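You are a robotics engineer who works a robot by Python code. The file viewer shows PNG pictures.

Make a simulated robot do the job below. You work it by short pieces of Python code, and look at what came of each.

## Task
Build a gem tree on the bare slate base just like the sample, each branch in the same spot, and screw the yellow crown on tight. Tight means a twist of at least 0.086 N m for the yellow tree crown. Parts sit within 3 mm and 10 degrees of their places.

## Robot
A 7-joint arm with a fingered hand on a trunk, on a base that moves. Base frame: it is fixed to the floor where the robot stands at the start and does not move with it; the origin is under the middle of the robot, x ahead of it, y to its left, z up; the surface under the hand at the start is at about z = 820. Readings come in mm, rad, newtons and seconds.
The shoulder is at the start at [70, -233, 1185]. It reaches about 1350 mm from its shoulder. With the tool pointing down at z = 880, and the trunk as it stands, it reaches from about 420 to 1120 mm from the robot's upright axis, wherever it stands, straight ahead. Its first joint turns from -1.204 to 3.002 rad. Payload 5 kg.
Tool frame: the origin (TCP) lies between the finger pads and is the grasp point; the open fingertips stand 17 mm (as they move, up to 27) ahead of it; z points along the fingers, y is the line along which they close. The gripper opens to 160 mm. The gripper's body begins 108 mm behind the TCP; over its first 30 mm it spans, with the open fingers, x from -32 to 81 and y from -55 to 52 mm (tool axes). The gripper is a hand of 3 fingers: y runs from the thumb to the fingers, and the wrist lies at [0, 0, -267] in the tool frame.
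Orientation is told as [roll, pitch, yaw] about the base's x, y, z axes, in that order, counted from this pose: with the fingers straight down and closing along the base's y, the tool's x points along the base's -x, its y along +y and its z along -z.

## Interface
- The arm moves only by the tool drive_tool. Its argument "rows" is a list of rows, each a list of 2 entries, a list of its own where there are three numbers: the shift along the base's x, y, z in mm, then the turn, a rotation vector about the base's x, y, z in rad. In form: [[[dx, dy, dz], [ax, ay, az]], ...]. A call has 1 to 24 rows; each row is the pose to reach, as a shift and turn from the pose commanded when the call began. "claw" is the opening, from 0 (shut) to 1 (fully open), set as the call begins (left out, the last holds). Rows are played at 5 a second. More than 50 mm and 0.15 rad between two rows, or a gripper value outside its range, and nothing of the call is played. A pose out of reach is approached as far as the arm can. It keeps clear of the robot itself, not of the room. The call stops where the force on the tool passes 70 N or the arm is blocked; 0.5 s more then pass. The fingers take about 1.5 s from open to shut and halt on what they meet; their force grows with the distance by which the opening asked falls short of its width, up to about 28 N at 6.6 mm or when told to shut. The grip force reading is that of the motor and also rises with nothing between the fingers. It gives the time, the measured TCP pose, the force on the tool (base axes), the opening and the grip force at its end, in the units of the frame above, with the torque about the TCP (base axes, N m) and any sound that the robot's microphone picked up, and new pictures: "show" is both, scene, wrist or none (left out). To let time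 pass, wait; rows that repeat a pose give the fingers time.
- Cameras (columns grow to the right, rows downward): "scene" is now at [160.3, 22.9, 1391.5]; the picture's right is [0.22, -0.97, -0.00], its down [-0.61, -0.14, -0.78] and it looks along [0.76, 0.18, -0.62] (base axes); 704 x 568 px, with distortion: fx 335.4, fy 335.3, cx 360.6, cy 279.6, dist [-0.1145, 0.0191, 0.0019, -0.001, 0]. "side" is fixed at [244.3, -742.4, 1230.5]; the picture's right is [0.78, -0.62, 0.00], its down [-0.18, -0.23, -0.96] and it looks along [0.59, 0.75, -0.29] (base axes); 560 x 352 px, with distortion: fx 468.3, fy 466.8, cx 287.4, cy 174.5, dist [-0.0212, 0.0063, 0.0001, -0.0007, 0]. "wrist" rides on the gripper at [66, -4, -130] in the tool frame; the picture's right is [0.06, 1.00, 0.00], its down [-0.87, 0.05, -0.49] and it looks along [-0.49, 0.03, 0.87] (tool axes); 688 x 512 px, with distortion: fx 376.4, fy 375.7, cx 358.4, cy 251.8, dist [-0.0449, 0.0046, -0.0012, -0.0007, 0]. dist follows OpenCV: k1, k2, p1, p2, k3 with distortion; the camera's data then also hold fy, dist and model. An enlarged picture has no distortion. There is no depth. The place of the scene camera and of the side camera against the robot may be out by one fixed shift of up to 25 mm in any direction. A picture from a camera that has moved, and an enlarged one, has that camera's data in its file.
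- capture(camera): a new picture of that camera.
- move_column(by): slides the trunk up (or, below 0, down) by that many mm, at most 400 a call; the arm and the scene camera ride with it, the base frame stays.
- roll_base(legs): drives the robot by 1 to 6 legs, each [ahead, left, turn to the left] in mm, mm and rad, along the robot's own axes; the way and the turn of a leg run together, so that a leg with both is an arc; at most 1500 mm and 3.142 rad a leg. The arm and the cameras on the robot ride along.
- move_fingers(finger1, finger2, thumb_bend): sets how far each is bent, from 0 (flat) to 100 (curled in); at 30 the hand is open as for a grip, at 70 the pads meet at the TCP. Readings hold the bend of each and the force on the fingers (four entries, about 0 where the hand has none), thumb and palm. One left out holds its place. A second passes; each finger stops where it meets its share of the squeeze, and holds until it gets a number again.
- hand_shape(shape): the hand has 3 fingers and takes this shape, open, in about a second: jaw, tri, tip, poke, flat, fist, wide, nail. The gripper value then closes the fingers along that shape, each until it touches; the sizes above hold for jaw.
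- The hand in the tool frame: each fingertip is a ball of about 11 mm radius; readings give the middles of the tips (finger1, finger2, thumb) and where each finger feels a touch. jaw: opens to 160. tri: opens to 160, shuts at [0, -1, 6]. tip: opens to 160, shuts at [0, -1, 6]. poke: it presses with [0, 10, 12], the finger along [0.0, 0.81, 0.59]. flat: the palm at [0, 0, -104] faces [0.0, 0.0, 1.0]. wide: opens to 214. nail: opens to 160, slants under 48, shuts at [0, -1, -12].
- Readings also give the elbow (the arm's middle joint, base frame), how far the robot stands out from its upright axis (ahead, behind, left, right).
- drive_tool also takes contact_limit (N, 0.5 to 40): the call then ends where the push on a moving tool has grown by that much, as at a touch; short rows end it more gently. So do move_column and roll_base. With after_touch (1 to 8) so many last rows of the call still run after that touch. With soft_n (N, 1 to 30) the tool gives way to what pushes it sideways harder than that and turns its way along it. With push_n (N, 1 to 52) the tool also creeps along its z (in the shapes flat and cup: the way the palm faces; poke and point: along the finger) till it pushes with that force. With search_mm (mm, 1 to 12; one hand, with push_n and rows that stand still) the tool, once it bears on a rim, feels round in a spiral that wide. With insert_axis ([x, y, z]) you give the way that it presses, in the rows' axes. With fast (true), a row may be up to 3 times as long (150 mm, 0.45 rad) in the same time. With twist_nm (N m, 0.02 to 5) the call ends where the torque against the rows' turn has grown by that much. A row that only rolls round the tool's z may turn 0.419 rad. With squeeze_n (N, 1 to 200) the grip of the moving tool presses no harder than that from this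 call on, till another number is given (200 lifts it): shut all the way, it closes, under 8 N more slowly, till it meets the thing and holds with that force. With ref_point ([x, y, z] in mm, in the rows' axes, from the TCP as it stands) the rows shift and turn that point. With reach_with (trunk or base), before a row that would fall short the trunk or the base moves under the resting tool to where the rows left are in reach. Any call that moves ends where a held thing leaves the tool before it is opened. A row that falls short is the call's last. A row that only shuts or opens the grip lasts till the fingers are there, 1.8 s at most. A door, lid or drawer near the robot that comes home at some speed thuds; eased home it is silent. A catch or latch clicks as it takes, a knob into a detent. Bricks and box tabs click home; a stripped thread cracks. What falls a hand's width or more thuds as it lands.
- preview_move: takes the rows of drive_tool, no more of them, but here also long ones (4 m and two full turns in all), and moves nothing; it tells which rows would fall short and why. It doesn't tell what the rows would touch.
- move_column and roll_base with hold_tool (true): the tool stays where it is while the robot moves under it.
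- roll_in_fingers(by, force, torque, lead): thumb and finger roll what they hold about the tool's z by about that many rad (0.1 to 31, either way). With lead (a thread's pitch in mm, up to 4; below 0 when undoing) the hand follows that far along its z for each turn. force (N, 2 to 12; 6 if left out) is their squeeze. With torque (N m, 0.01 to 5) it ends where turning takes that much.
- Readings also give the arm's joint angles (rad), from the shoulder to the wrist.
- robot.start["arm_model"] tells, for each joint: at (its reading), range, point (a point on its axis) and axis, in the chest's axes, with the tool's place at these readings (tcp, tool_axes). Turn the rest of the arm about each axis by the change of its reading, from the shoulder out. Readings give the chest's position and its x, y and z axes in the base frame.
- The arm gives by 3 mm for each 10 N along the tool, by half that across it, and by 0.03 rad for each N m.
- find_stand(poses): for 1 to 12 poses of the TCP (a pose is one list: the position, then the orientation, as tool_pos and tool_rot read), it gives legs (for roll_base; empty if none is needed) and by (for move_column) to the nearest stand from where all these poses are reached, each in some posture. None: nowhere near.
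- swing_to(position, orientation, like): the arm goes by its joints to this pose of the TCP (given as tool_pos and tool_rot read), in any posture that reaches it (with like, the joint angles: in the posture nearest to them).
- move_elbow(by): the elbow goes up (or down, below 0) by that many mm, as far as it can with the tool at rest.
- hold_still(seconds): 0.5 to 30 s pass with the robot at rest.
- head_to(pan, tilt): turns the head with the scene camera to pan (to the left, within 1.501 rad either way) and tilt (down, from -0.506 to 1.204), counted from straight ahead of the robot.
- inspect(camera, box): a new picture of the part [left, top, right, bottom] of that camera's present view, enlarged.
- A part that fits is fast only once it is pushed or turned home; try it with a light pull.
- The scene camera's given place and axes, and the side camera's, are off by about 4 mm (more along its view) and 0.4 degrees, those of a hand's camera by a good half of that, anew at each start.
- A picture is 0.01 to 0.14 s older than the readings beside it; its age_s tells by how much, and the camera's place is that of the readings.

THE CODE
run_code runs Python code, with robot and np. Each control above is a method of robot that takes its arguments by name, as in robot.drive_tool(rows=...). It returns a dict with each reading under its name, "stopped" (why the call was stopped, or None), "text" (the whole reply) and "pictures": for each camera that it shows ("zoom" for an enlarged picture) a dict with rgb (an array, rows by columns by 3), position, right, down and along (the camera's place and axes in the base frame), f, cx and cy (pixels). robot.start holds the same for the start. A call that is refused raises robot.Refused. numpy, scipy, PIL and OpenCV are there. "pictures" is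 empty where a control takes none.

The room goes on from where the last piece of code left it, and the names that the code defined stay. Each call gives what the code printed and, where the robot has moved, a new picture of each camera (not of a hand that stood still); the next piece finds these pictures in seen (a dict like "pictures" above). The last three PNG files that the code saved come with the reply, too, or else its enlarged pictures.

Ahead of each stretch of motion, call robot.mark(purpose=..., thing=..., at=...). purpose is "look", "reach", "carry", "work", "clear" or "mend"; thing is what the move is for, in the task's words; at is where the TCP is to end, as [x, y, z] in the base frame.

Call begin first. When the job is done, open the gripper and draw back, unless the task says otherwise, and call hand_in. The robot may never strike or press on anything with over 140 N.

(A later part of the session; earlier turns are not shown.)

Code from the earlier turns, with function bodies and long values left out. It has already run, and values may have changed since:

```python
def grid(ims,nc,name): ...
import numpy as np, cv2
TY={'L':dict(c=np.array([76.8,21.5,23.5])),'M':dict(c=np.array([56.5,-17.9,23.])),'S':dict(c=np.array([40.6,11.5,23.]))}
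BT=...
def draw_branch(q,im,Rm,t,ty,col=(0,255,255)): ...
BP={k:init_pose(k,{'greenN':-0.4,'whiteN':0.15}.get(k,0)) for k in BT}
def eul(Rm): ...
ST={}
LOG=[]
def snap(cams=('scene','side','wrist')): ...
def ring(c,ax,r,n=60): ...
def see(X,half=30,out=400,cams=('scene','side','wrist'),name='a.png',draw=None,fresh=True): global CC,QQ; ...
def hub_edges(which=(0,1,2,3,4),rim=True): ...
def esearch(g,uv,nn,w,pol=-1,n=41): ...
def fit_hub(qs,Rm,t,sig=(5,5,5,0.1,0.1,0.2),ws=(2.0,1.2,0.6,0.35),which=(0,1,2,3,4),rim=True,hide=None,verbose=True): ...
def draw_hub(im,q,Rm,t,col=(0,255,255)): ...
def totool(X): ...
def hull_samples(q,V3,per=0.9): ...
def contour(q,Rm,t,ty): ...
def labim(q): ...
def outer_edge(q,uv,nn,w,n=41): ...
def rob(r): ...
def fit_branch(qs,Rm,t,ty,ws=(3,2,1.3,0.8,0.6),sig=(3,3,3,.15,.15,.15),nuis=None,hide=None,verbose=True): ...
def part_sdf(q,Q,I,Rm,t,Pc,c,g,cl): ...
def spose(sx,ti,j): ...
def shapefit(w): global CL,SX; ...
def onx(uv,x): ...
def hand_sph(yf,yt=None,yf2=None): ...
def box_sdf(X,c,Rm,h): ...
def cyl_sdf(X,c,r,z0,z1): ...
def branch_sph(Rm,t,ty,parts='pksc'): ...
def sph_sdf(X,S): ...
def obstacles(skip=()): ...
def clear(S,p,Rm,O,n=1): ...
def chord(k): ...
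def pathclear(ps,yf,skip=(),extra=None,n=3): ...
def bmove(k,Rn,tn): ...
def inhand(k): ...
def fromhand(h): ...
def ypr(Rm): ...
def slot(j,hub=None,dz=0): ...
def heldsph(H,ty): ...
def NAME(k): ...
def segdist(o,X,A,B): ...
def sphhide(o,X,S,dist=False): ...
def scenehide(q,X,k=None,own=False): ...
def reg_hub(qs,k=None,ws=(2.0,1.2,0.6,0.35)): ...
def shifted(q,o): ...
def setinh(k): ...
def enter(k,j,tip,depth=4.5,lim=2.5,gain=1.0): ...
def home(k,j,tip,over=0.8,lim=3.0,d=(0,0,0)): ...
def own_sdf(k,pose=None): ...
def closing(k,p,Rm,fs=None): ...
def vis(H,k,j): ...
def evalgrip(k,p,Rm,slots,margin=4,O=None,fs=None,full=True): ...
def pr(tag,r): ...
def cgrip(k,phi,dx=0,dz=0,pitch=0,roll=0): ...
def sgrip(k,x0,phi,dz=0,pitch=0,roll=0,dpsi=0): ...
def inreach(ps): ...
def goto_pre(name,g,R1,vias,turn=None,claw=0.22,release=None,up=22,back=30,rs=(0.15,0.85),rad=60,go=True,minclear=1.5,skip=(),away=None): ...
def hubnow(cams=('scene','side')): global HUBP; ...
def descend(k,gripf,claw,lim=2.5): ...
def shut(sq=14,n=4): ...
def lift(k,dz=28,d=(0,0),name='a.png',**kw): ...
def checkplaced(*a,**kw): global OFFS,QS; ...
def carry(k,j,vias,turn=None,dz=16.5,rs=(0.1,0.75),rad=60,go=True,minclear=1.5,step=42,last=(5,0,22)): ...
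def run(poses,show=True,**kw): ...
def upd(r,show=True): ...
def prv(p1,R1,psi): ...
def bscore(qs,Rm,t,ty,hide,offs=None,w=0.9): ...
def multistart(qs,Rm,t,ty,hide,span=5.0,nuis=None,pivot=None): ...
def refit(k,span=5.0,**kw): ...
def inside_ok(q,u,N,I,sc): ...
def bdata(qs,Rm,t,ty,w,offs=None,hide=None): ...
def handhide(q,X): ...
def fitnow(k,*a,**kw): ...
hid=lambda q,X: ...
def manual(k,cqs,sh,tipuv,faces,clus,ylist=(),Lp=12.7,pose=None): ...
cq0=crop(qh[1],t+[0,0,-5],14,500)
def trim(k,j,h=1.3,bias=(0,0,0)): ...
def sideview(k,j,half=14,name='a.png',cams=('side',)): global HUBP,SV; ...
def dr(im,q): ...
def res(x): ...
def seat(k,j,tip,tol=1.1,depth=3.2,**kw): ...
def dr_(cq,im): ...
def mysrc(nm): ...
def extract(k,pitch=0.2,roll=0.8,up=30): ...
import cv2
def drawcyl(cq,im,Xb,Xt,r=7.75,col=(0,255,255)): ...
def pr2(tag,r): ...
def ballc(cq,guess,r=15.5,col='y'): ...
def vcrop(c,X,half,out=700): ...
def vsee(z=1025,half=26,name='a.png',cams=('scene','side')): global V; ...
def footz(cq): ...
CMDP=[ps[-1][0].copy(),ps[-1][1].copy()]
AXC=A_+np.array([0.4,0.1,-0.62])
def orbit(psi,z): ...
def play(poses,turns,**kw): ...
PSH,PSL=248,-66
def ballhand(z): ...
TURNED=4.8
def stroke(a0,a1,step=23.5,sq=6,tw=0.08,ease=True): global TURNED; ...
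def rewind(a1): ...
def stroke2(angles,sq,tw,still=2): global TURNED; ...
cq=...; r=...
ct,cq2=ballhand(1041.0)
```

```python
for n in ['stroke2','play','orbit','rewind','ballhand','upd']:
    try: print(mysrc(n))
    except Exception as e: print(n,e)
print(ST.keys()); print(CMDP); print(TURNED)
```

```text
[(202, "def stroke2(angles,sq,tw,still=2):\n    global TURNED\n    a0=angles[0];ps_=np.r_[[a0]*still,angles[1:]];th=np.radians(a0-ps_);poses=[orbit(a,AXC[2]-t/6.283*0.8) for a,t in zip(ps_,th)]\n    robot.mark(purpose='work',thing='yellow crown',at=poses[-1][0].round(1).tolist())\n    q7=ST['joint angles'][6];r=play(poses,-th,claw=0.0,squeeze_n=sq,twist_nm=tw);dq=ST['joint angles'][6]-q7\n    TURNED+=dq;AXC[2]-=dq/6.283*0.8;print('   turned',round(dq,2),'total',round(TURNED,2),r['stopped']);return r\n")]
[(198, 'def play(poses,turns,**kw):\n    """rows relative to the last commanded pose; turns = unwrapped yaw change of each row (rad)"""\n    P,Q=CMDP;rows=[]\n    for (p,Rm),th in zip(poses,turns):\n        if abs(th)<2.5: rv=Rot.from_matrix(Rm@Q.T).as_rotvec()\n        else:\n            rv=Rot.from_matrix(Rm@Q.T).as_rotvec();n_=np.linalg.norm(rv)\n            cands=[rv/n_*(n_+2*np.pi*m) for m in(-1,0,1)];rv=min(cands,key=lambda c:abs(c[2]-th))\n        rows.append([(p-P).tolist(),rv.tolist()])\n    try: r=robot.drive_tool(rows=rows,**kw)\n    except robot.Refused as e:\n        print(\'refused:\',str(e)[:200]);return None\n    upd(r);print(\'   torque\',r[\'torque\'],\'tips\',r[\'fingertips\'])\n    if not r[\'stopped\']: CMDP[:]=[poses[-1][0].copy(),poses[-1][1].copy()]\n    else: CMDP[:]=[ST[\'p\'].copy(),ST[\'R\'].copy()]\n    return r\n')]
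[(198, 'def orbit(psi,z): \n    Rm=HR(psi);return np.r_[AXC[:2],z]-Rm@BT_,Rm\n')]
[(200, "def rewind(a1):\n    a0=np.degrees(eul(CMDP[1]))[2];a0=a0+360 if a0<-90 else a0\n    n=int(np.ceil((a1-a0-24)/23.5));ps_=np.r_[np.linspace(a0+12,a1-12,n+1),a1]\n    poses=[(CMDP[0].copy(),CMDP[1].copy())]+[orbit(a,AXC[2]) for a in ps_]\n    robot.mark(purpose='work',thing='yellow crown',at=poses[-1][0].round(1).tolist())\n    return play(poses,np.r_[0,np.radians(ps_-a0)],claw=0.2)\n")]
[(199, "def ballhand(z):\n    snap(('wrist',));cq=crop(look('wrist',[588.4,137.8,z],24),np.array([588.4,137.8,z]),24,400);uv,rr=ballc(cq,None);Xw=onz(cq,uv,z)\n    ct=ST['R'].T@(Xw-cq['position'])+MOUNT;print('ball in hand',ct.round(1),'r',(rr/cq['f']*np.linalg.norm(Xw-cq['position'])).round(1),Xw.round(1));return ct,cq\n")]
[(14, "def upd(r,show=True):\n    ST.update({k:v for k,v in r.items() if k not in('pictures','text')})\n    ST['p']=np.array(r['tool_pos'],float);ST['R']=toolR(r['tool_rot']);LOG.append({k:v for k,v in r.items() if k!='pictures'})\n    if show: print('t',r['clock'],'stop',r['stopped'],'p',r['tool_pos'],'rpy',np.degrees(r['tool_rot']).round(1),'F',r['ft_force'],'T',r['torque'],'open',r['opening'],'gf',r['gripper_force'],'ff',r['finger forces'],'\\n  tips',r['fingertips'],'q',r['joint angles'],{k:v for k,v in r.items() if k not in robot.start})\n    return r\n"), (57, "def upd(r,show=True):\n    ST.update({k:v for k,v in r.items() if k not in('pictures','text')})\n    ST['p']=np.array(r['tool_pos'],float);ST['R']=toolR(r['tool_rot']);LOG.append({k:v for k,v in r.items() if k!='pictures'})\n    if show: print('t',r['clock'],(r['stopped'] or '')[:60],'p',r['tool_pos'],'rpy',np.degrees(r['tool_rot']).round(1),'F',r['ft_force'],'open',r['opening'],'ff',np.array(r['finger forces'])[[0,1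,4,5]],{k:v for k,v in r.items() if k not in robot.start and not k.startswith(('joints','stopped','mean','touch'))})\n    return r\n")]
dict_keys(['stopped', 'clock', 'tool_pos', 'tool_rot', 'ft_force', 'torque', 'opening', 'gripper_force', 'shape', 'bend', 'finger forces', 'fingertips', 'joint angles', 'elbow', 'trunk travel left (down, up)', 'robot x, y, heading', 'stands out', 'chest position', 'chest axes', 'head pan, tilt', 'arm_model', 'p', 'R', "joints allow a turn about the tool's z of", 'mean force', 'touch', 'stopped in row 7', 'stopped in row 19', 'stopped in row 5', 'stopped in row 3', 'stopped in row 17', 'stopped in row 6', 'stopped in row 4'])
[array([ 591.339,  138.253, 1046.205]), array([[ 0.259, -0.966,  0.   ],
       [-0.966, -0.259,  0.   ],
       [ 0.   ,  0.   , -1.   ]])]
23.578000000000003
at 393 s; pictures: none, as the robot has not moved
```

```python
print([ (l['clock'],l['torque']) for l in LOG[-6:]])
r=stroke2(105-6.5*np.arange(24),10,0.08,still=0)
print(r['text'])
ct,cq=ballhand(1041)
from PIL import Image
Image.fromarray(cq['rgb']).save('/tmp/b.png')
```

```text
[(367.7, [-0.02, -0.02, 0.01]), (372.1, [-0.01, 0.03, 0.0]), (376.6, [-0.03, 0.03, -0.03]), (382.4, [-0.04, 0.0, 0.03]), (386.9, [-0.01, 0.0, 0.01]), (392.8, [0.03, -0.03, 0.02])]
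t 397.9  p [587.5, 137.0, 1045.5] rpy [  0.2   0.2 -44.3] F [1.8, 0.0, 1.0] open 24.7 ff [3.8 4.7 6.  0. ] {}
   torque [-0.03, -0.01, 0.06] tips [[14.9, 22.0, 5.5], [-14.6, 21.3, 7.7], [-0.8, -24.0, 4.0]]
   turned 2.6 total 26.18 None
clock: 397.9
tool_pos: [587.5, 137.0, 1045.5]
tool_rot: [0.003, 0.003, -0.773]
ft_force: [1.8, 0.0, 1.0]
torque: [-0.03, -0.01, 0.06]
opening: 24.7
gripper_force: 9.3
shape: tip
bend: [65.0, 64.0, 64.0]
finger forces: [3.8, 4.7, 0.0, 0.1, 6.0, 0.0]
fingertips: [[14.9, 22.0, 5.5], [-14.6, 21.3, 7.7], [-0.8, -24.0, 4.0]]
touch: [[8.5, 14.6, 6.3], [-9.3, 16.2, 5.9], [-1.6, -14.0, 5.8]]
joint angles: [2.299, 0.579, -1.955, 2.201, -1.244, 0.501, 2.363]
elbow: [444.9, -264.3, 1497.7]
joints allow a turn about the tool's z of: [0.524, -5.411]
trunk travel left (down, up): [-574.0, 366.0]
robot x, y, heading: [0.7, 249.4, -0.002]
stands out: [658.0, 280.0, 280.0, 607.0]
chest position: [4.8, 242.3, 1184.6]
chest axes: [[1.0, -0.0002, -0.004], [0.0002, 1.0, 0.0035], [0.004, -0.0035, 1.0]]
head pan, tilt: [-0.243, 0.721]
ball in hand [0.8 2.2 5.6] r 16.7 [ 588.5  138.8 1041. ]
at 398 s; pictures: scene, wrist, side, b.png
```

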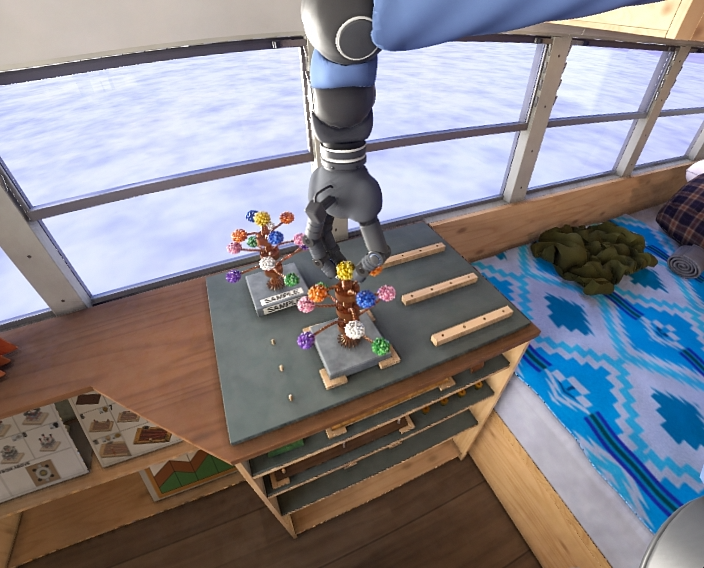

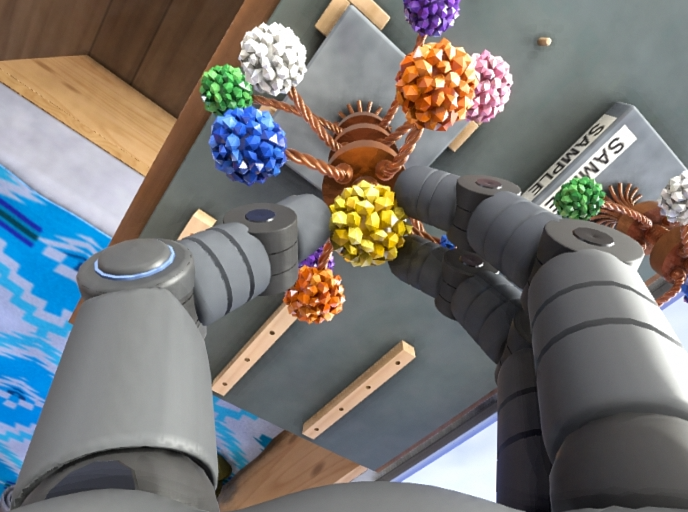

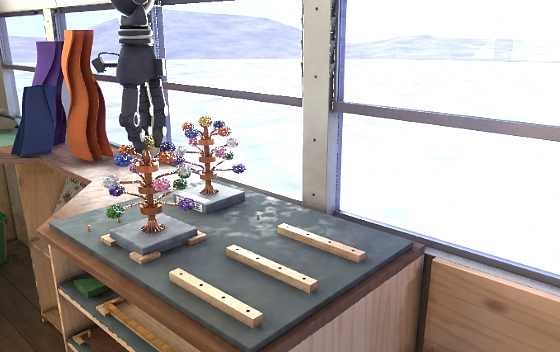

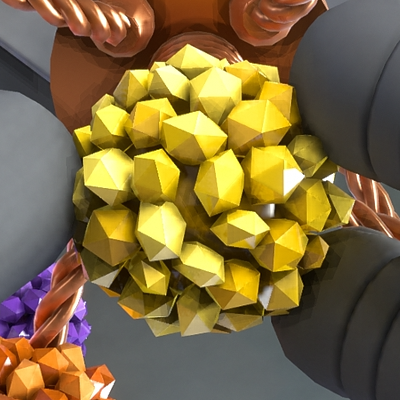

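```python
r=robot.hold_still(seconds=1.0);upd(r);print(r['text'][:400])
print(mysrc('vsee'))
vsee(1010,30)
```

```text
t 398.9  p [587.4, 137.0, 1045.5] rpy [  0.1   0.2 -44.2] F [1.4, -1.2, 0.2] open 23.9 ff [4.8 5.8 8.  0.1] {}
clock: 398.9
tool_pos: [587.4, 137.0, 1045.5]
tool_rot: [0.001, 0.003, -0.772]
ft_force: [1.4, -1.2, 0.2]
mean force: [1.86, -1.22, 0.31]
torque: [-0.01, 0.04, -0.03]
opening: 23.9
gripper_force: 10.0
shape: tip
bend: [65.0, 64.0, 64.0]
finger forces: [4.8, 5.8, 0.1, 0.0, 8.0, 0.1]
fingertips: [[15.7, 21.0, 5.7], [-14.6, 21.3, 7.7], [0.8, -23.7, 3.7]]
touch: [[10.5, 15.6, 4.7], [-9.6, 16.3, 5.0], 
[(192, "def vsee(z=1025,half=26,name='a.png',cams=('scene','side')):\n    global V\n    snap();V={c:vcrop(c,[588.4,137.8,z],half) for c in cams};ims=[]\n    for c,cq in V.items():\n        im=cq['rgb'].copy()\n        P=proj(cq,np.array([[588.45,137.75,zz] for zz in(995,1075)]));cv2.line(im,tuple((P[0]*16).round().astype(int)),tuple((P[1]*16).round().astype(int)),(0,255,255),1,cv2.LINE_AA,4)\n        for zz in range(1000,1070,5):\n            u=proj(cq,np.array([588.45,137.75,zz]))[0];cv2.circle(im,(int(round(u[0])),int(round(u[1]))),2,(255,0,255) if zz%10==0 else (255,255,255),-1)\n        ims.append(im)\n    grid(ims,len(ims),name)\n")]
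at 399 s; pictures: scene, wrist, side, a.png
```

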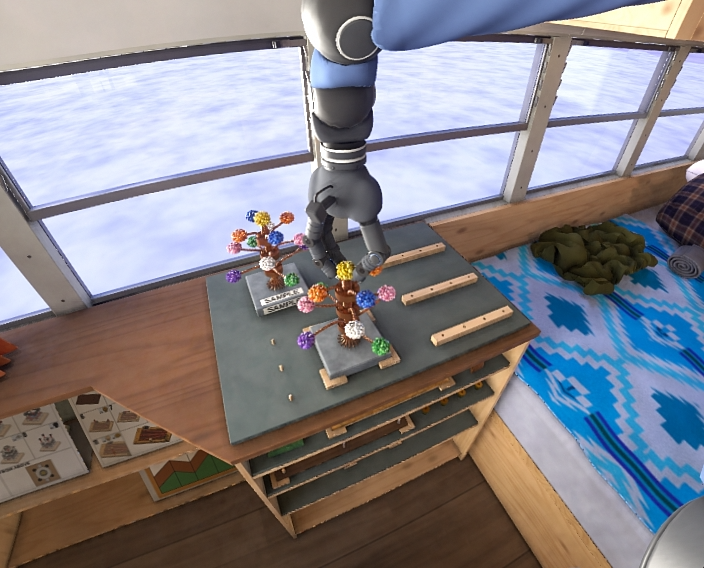

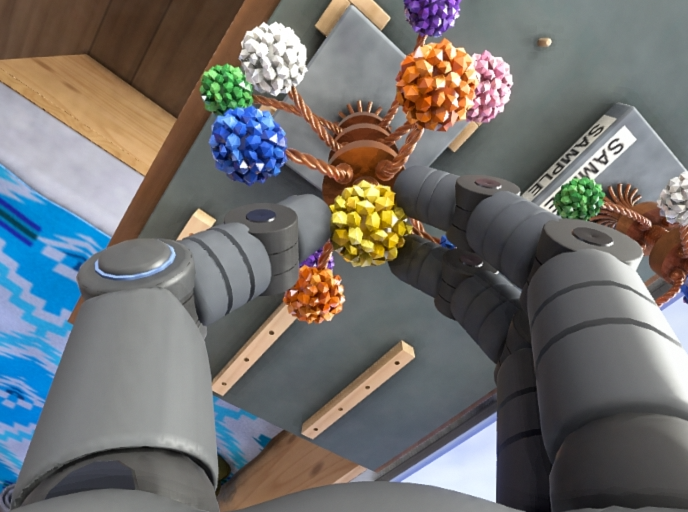

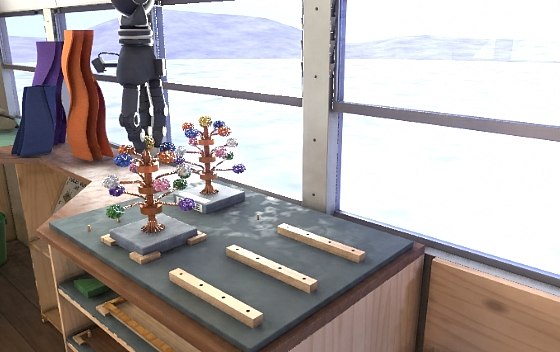

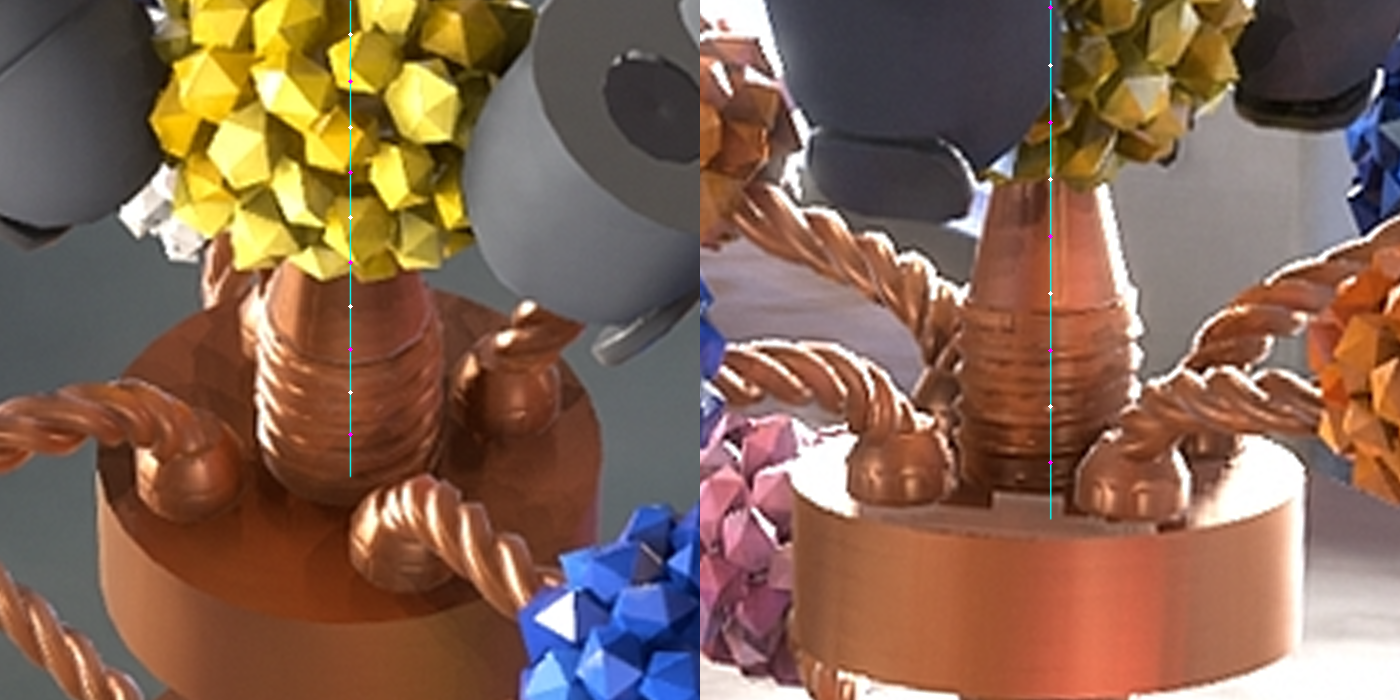

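```python
import os,glob,time
fs=sorted(glob.glob('*.png')+glob.glob('/tmp/*.png'),key=os.path.getmtime)[-10:]
print([(f,round(time.time()-os.path.getmtime(f))) for f in fs])
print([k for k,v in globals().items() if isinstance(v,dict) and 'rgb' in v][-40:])
print(mysrc('grid'))
```

```text
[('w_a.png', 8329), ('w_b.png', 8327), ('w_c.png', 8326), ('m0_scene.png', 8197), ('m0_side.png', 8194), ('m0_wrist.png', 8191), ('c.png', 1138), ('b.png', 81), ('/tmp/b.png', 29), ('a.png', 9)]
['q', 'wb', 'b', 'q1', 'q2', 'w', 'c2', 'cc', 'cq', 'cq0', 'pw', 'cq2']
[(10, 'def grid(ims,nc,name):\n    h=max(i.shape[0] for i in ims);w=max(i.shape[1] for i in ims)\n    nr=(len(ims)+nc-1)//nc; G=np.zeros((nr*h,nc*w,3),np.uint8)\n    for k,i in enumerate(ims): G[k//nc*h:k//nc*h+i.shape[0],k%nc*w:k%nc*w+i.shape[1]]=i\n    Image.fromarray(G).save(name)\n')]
at 399 s; pictures: none, as the robot has not moved
```

View /tmp/b.png

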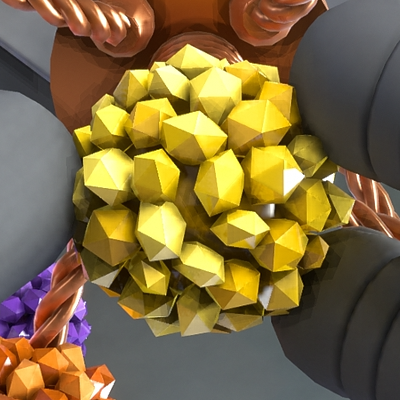

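```python
ims=[cv2.resize(x['rgb'],(400,400)) for x in (cq0,cq2,cq)]
b_=np.array(Image.open('b.png').convert('RGB'));print(b_.shape)
grid(ims,3,'c.png')
Image.fromarray(b_).save('d.png')
```

```text
(400, 800, 3)
at 399 s; pictures: c.png, d.png
```

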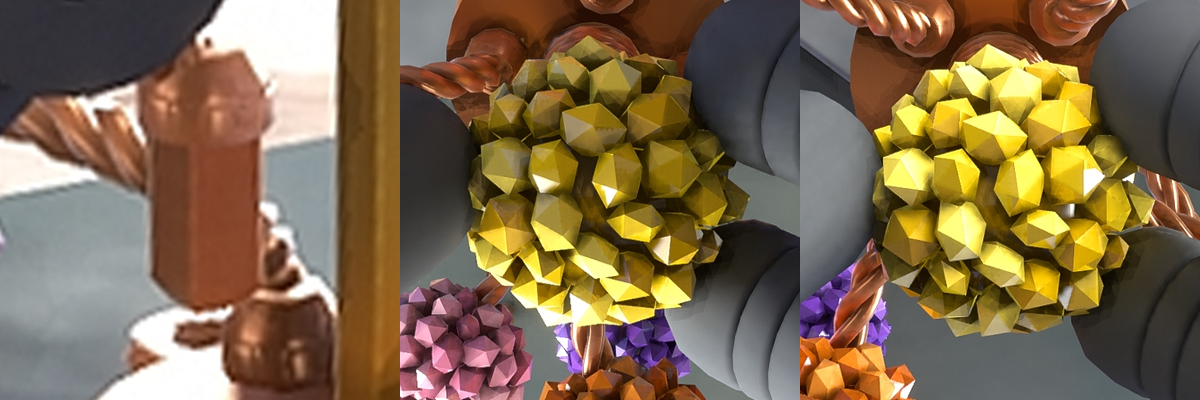

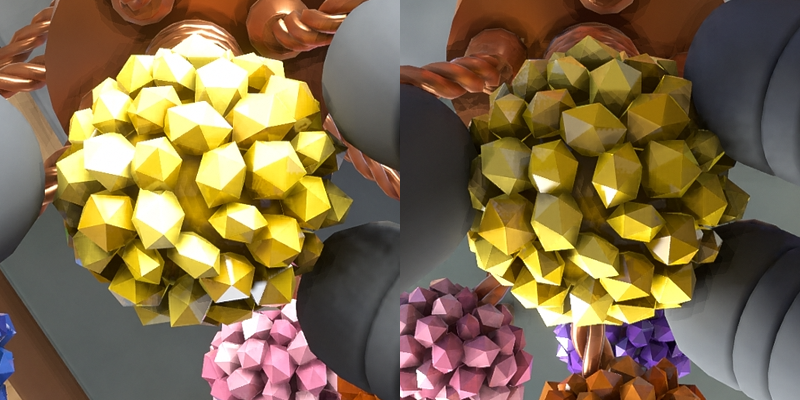

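```python
rewind(PSH)
ct,cq0=ballhand(1041)
r=stroke2(PSH-7.0*np.arange(23),10,0.08,still=2)
print(r['text'][:300])
ct,cq=ballhand(1041)
grid([cq0['rgb'],cq['rgb']],2,'b.png')
```

```text
t 403.1  p [586.4, 138.4, 1046.4] rpy [   0.    -0.2 -111.8] F [0.8, 0.0, 0.4] open 32.7 ff [0.  0.1 0.  0. ] {}
   torque [-0.01, 0.01, 0.03] tips [[14.3, 26.7, 5.8], [-15.8, 25.3, 6.5], [-0.1, -28.3, 4.5]]
ball in hand [0.8 2.3 5.6] r 16.2 [ 588.9  139.4 1041. ]
t 406.4 stopped in row 12: the torque grew by the amount asked; the  p [589.8, 141.9, 1047.3] rpy [   0.1    0.  -176.5] F [-1.0, -2.0, 0.4] open 26.4 ff [5.5 4.  7.9 0. ] {}
   torque [-0.03, 0.02, 0.05] tips [[15.2, 21.6, 6.0], [-14.8, 23.1, 6.5], [0.2, -23.3, 3.4]]
   turned 1.12 total 27.3 stopped in row 12: the torque grew by the amount asked; the commanded pose is now the measured one
clock: 406.4
tool_pos: [589.8, 141.9, 1047.3]
tool_rot: [0.002, 0.0, -3.081]
ft_force: [-1.0, -2.0, 0.4]
torque: [-0.03, 0.02, 0.05]
opening: 26.4
gripper_force: 9.9
shape: tip
bend: [64.0, 64.0, 63.0]
finger forces: [5.5, 4.0, 0.1, 0.1, 7.9, 0.0]
fingertips: [[15.2, 21.6, 6.0], [-14.8, 23.1, 6.5], 
ball in hand [0.5 1.9 5.4] r 16.3 [ 589.  138. 1041.]
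at 406 s; pictures: scene, wrist, side, b.png
```

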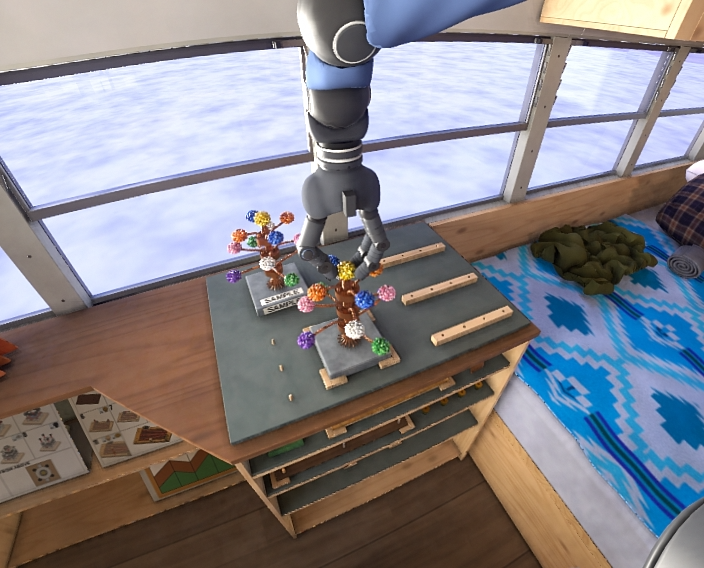

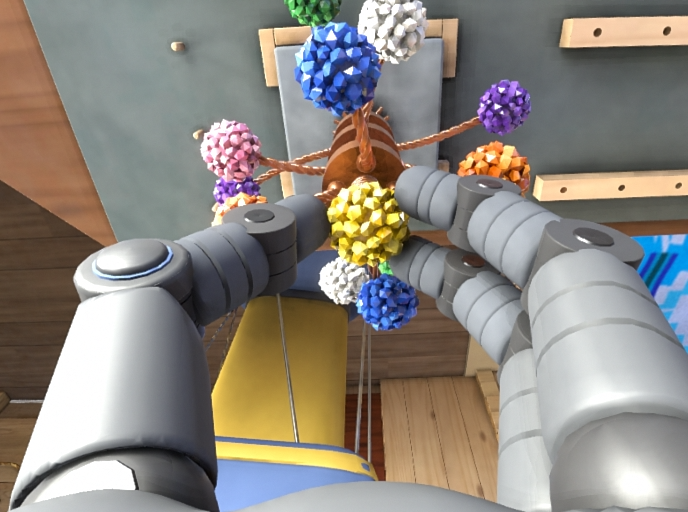

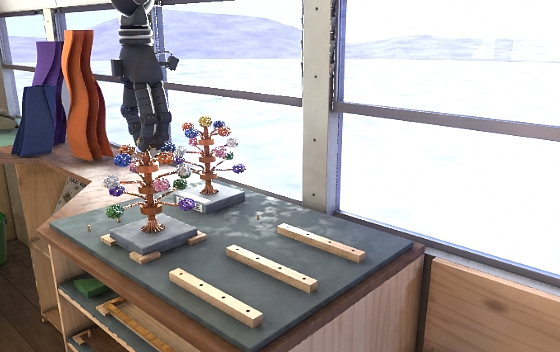

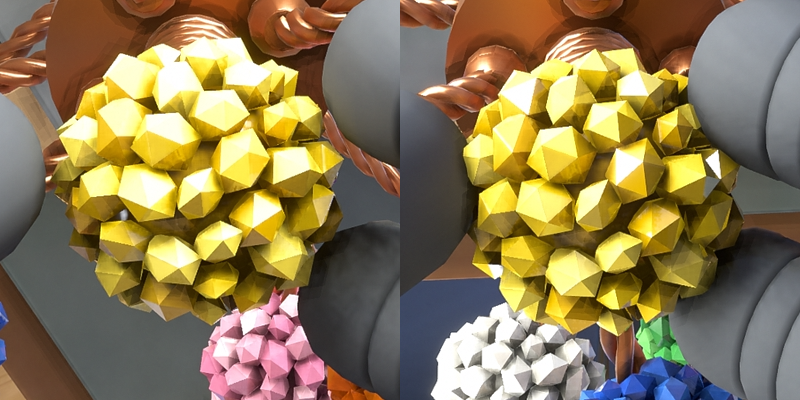

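```python
r=robot.capture(camera='wrist');print(r.keys())
T=[]
for i in range(5):
    r=robot.hold_still(seconds=0.5);upd(r,False);T.append(r['torque'])
print(T,np.mean(T,0),ST['mean force'],ST['fingertips'],ST['finger forces'])
Tz=[l['torque'][2] for l in LOG[-60:-8] if 'torque' in l];print(np.mean(Tz),np.std(Tz))
```

```text
dict_keys(['stopped', 'text', 'taken', 'pictures'])
[[-0.02, 0.02, 0.02], [0.0, 0.04, 0.06], [-0.02, 0.0, 0.06], [-0.04, 0.04, 0.07], [0.0, 0.04, 0.04]] [-0.016  0.028  0.05 ] [-1.6, -0.58, 0.76] [[15.2, 21.6, 6.0], [-14.8, 23.1, 6.5], [0.2, -23.3, 3.4]] [5.3, 4.0, 0.0, 0.1, 7.9, 0.0]
0.004807692307692308 0.024138254399268127
at 409 s; pictures: scene, wrist, side
```

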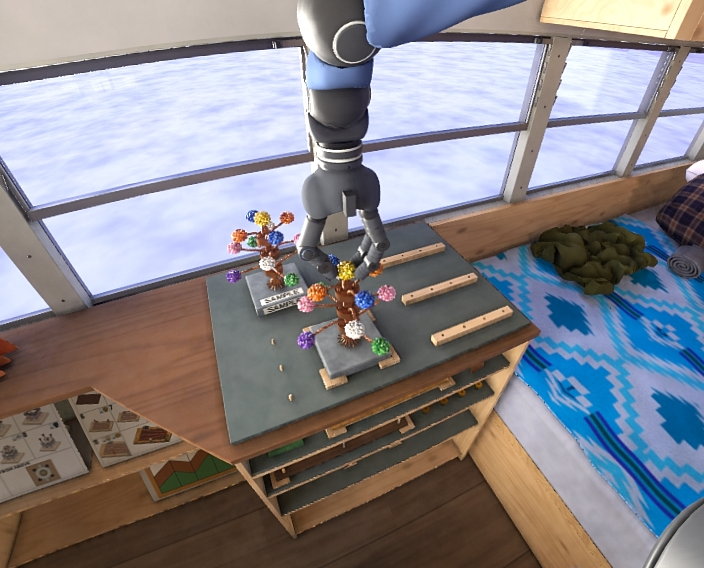

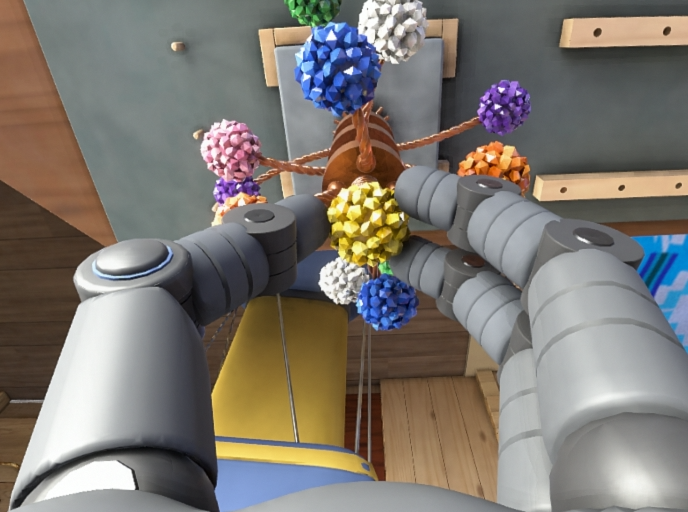

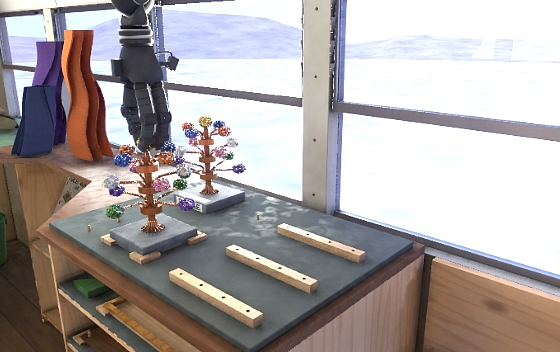

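```python
psi=np.degrees(eul(ST['R']))[2]%360
print(psi,orbit(psi,AXC[2])[0],ST['p'])
r=stroke2(psi-2.5*np.arange(18),14,0.07,still=1)
print(r['text'][:260])
T=[r['torque']]
for i in range(4):
    r=robot.hold_still(seconds=0.5);upd(r,False);T.append(r['torque'])
print(T,np.mean(T,0),ST['mean force'],ST['fingertips'],ST['finger forces'])
cq0=cq;ct,cq=ballhand(1041)
grid([cq0['rgb'],cq['rgb']],2,'b.png')
```

```text
183.4717033201934 [ 588.79   140.557 1045.736] [ 589.9  141.9 1047.3]
t 412.8  p [590.5, 138.3, 1045.4] rpy [ -0.1  -0.1 141.4] F [1.6, 2.4, 1.1] open 25.2 ff [ 7.   5.1 12.2  0. ] {}
   torque [0.06, -0.03, 0.19] tips [[15.5, 19.6, 5.6], [-15.1, 21.9, 5.9], [0.2, -23.3, 3.4]]
   turned 0.72 total 28.02 None
clock: 412.8
tool_pos: [590.5, 138.3, 1045.4]
tool_rot: [-0.002, -0.001, 2.468]
ft_force: [1.6, 2.4, 1.1]
torque: [0.06, -0.03, 0.19]
opening: 25.2
gripper_force: 13.5
shape: tip
bend: [65.0, 64.0, 63.0]
finger forces: [7.0, 5.1, 0.1, 0.0, 12.2, 0.0]
fingertip
[[0.06, -0.03, 0.19], [-0.01, 0.0, 0.16], [0.04, -0.02, 0.14], [0.0, -0.02, 0.2], [0.03, 0.01, 0.13]] [ 0.024 -0.012  0.164] [0.26, 0.65, 3.63] [[15.5, 19.6, 5.6], [-15.1, 21.9, 5.9], [0.2, -23.3, 3.4]] [7.8, 6.7, 0.0, 0.1, 11.8, 0.0]
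ball in hand [0.4 1.  4.4] r 16.1 [ 589.7  137.9 1041. ]
at 415 s; pictures: scene, wrist, side, b.png
```

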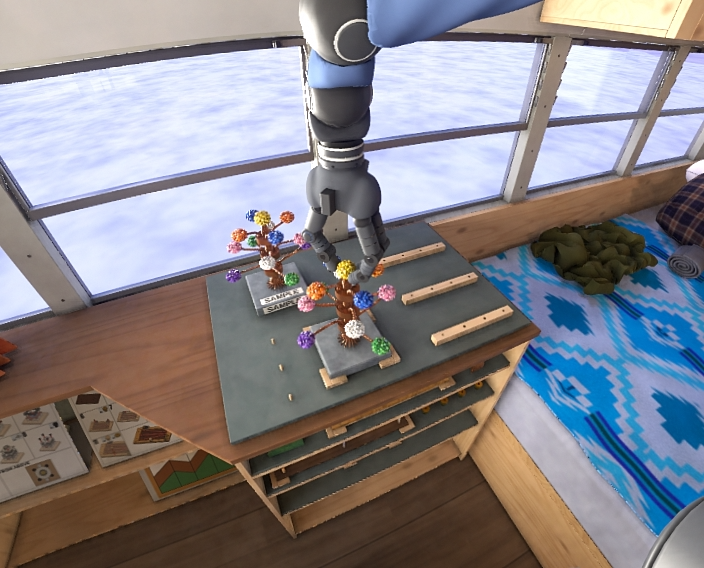

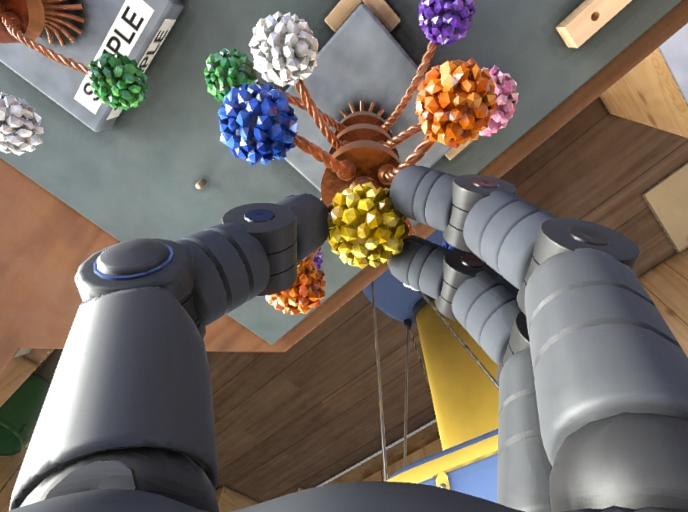

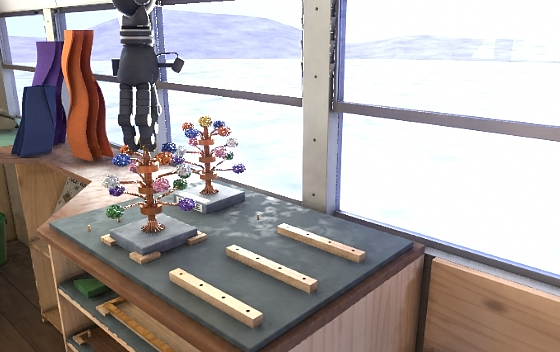

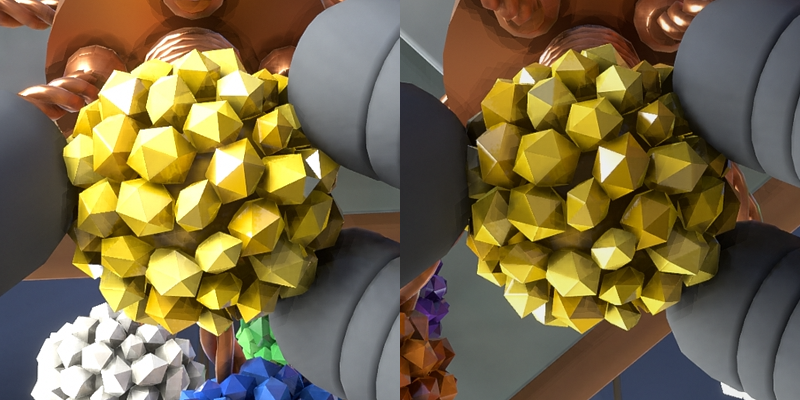

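```python
print([ {k:v for k,v in l.items() if 'sound' in k or 'hear' in k} for l in LOG[-14:]])
P0=CMDP[0].copy()
rows=[[[0,0,0],[0,0,0]],[[0,0,2],[0,0,0]],[[0,0,12],[0,0,0]],[[0,0,30],[0,0,0]],[[0,0,55],[0,0,0]],[[-8,-4,80],[0,0,0]]]
rows2=[[[-25,-14,18],[0,0,0]],[[-55,-32,28],[0,0,0]],[[-85,-52,32],[0,0,0]],[[-105,-66,33],[0,0,0]]]
tot=[[ (np.array(a)+np.array(rows[-1][0])).tolist(),b] for a,b in rows2]
print(robot.preview_move(rows=rows+tot)['text'][:400])
print(ST['joint angles'],ST['elbow'])
```

```text
[{}, {}, {}, {}, {}, {}, {}, {}, {}, {}, {}, {}, {}, {}]
every row is in reach
fingertips at the last pose, as now bent (base frame): [[476.0, 43.0, 1151.0], [451.0, 60.0, 1151.0], [492.0, 87.0, 1153.0]]
[2.412, 0.525, -2.11, 2.197, -1.096, 0.531, -0.864] [418.4, -240.1, 1544.6]
at 415 s; pictures: scene, wrist, side
```

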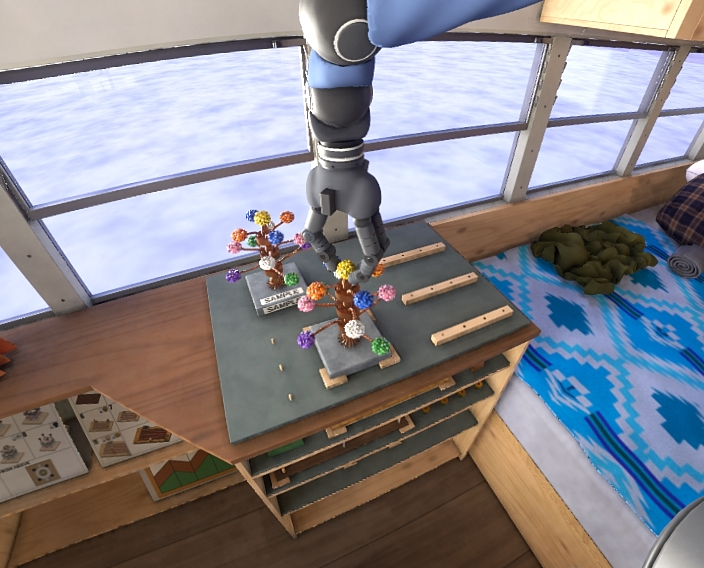

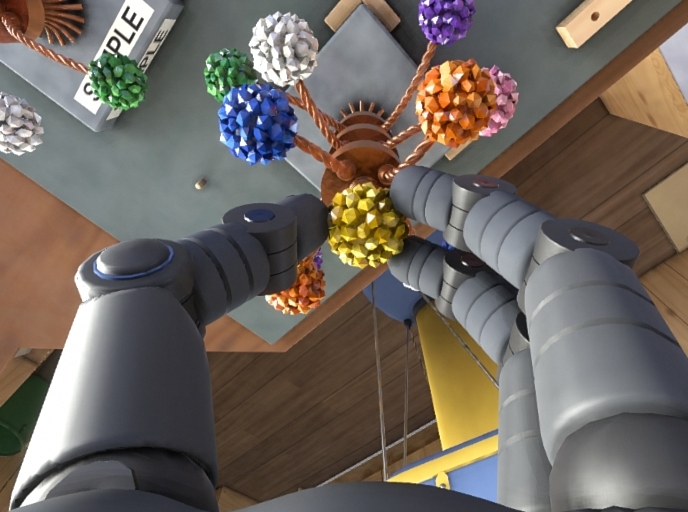

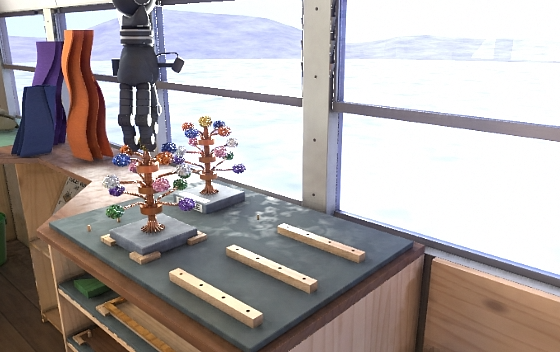

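```python
rows=[[[0,0,0],[0,0,0]],[[0,0,0.5],[0,0,0]],[[0,0,8],[0,0,0]],[[0,0,25],[0,0,0]],[[0,0,50],[0,0,0]],[[0,0,75],[0,0,0]]]
robot.mark(purpose='clear',thing='yellow crown',at=(P0+[0,0,75]).round(1).tolist())
r=robot.drive_tool(rows=rows,claw=0.225);upd(r)
CMDP[0]=P0+[0,0,75]
print(mysrc('checkplaced'));print(mysrc('see'))
snap()
```

```text
t 417.2  p [591.3, 137.1, 1119.0] rpy [  0.1  -0.1 141.1] F [-0.2, 1.0, 0.4] open 36.7 ff [0.1 0.1 0.1 0. ] {}
[(51, "def checkplaced(k,j,cams=('scene','side'),name='b.png'):\n    Rm,t=fitnow(k,cams=cams,skip={'all':[0]},ws=(2,1.3,0.8,0.6),name=name,fresh=False,hide=lambda q,X:scenehide(q,X,k),out=330)\n    Rs,ts=slot(j);c=TY[BT[k]]['c'];print(' seated',k,'shoulder',((t-ts)@Rs).round(2),'ypr',ypr(Rs.T@Rm).round(1),'cluster off',((t+Rm@c-ts)@Rs-c).round(1))\n"), (52, "def checkplaced(k,j,cams=('scene','side'),name='b.png',droop=2.5):\n    qh,of=hubnow(cams)\n    Rs,ts=slot(j);BP[k]=(Rs@Ry(droop),ts)\n    Rm,t=fitnow(k,cams=cams,skip={'all':[0]},ws=(3,2,1.3,0.8,0.6),name=None,fresh=False,hide=lambda q,X:scenehide(q,X,k),sig=(1,1,2,.04,.06,.04));BP[k]=(Rm,t)\n    c=TY[BT[k]]['c'];print(' seated',k,'shoulder',((t-ts)@Rs).round(2),'ypr',ypr(Rs.T@Rm).round(1),'cluster off',((t+Rm@c-ts)@Rs-c).round(1))\n    ims=[]\n    for q in QS:\n        cq=crop(q,t+Rm@c*0.45,56,380);im=cq['rgb'].copy();draw_branch(cq,im,Rm,t,BT[k]);draw_hub(im,cq,*HUBP,col=(255,255,0));ims.append(im)\n    if name: grid(ims,len(ims),name)\n"), (54, 'def checkplaced(*a,**kw):\n    global QS,OFFS\n    sv=(QS,OFFS);_cp(*a,**kw);QS,OFFS=sv\n')]
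[(27, "def see(X,half=30,out=400,cams=('scene','side','wrist'),name='a.png',draw=None,fresh=True):\n    global QQ,CC\n    if fresh: snap(cams)\n    QQ={c:look(c,X,half) for c in cams};CC={c:crop(QQ[c],X,half,out) for c in cams};ims=[]\n    for c in cams:\n        im=CC[c]['rgb'].copy()\n        if draw: draw(im,CC[c])\n        ims.append(im)\n    if name: grid(ims,len(ims),name)\n")]
at 417 s; pictures: scene, wrist, side
```

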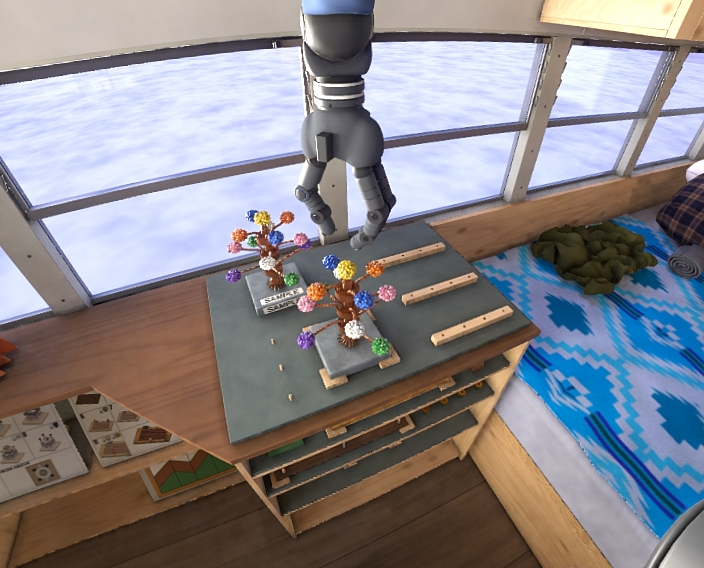

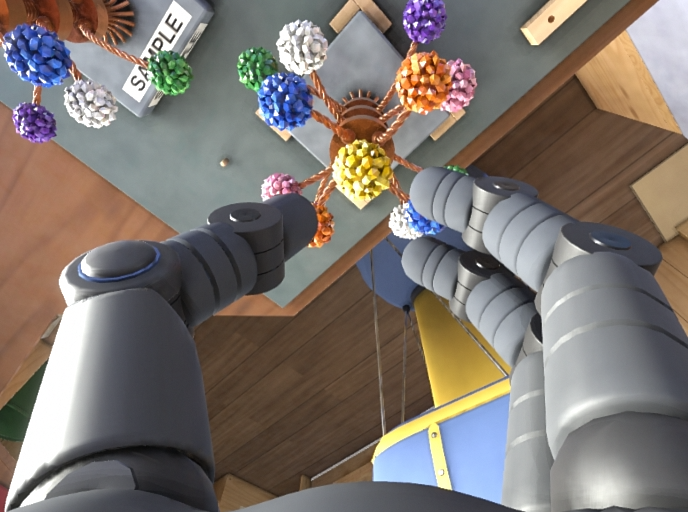

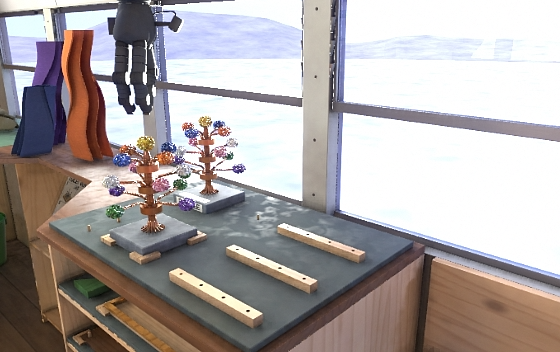

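```python
print(list(BP.keys()))
for k,(Rm,t) in BP.items():
    c=TY[BT[k]]['c'];X=t+Rm@c;d=X[:2]-np.array([588.45,137.75]);print(k,BT[k],t.round(1),X.round(1),np.degrees(np.arctan2(d[1],d[0])).round(1),np.hypot(*d).round(1))
def dr(im,cq):
    for k,(Rm,t) in BP.items():
        try: draw_branch(cq,im,Rm,t,BT[k])
        except Exception as e: pass
see(np.array([588.4,137.8,960]),135,760,cams=('scene','side'),name='a.png',draw=dr)
see(np.array([588.4,137.8,960]),135,760,cams=('scene','side'),name='b.png')
see(np.array([794,272.6,960]),135,760,cams=('scene','side'),name='c.png')
```

```text
['blueL', 'pinkL', 'orangeL', 'blueM', 'whiteN', 'whiteF', 'purpleM', 'greenM', 'greenN', 'orangeR', 'pinkR', 'purpleR']
blueL S [573.9 135.  999.8] [ 535.5  115.6 1018.6] -157.3 57.4
pinkL M [585.6 152.3 955.2] [591.6 211.7 973.7] 87.6 74.1
orangeL S [590.9 123.4 999. ] [ 609.6   85.1 1018.8] -68.1 56.7
blueM S [602.1 140.3 999.5] [ 640.3  159.5 1019. ] 22.7 56.3
whiteN M [602.1 140.4 955.6] [661.6 133.9 973.6] -3.0 73.3
whiteF M [574.1 135.1 955.4] [514.5 142.2 972.9] 176.5 74.0
purpleM L [590.9 123.7 911.3] [625.9  52.4 929. ] -66.3 93.2
greenM L [574.7 135.8 911. ] [503.5 100.7 929. ] -156.5 92.7
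greenN L [602.4 140.  911.3] [673.6 175.1 929.6] 23.7 93.0
orangeR S [585.4 152.1 999.5] [ 566.   190.2 1019. ] 113.1 57.0
pinkR M [589.4 124.1 957. ] [584.7  64.1 974. ] -92.9 73.8
purpleR L [586.1 152.  910.9] [551.2 223.4 928.2] 113.5 93.5
at 417 s; pictures: a.png, b.png, c.png
```

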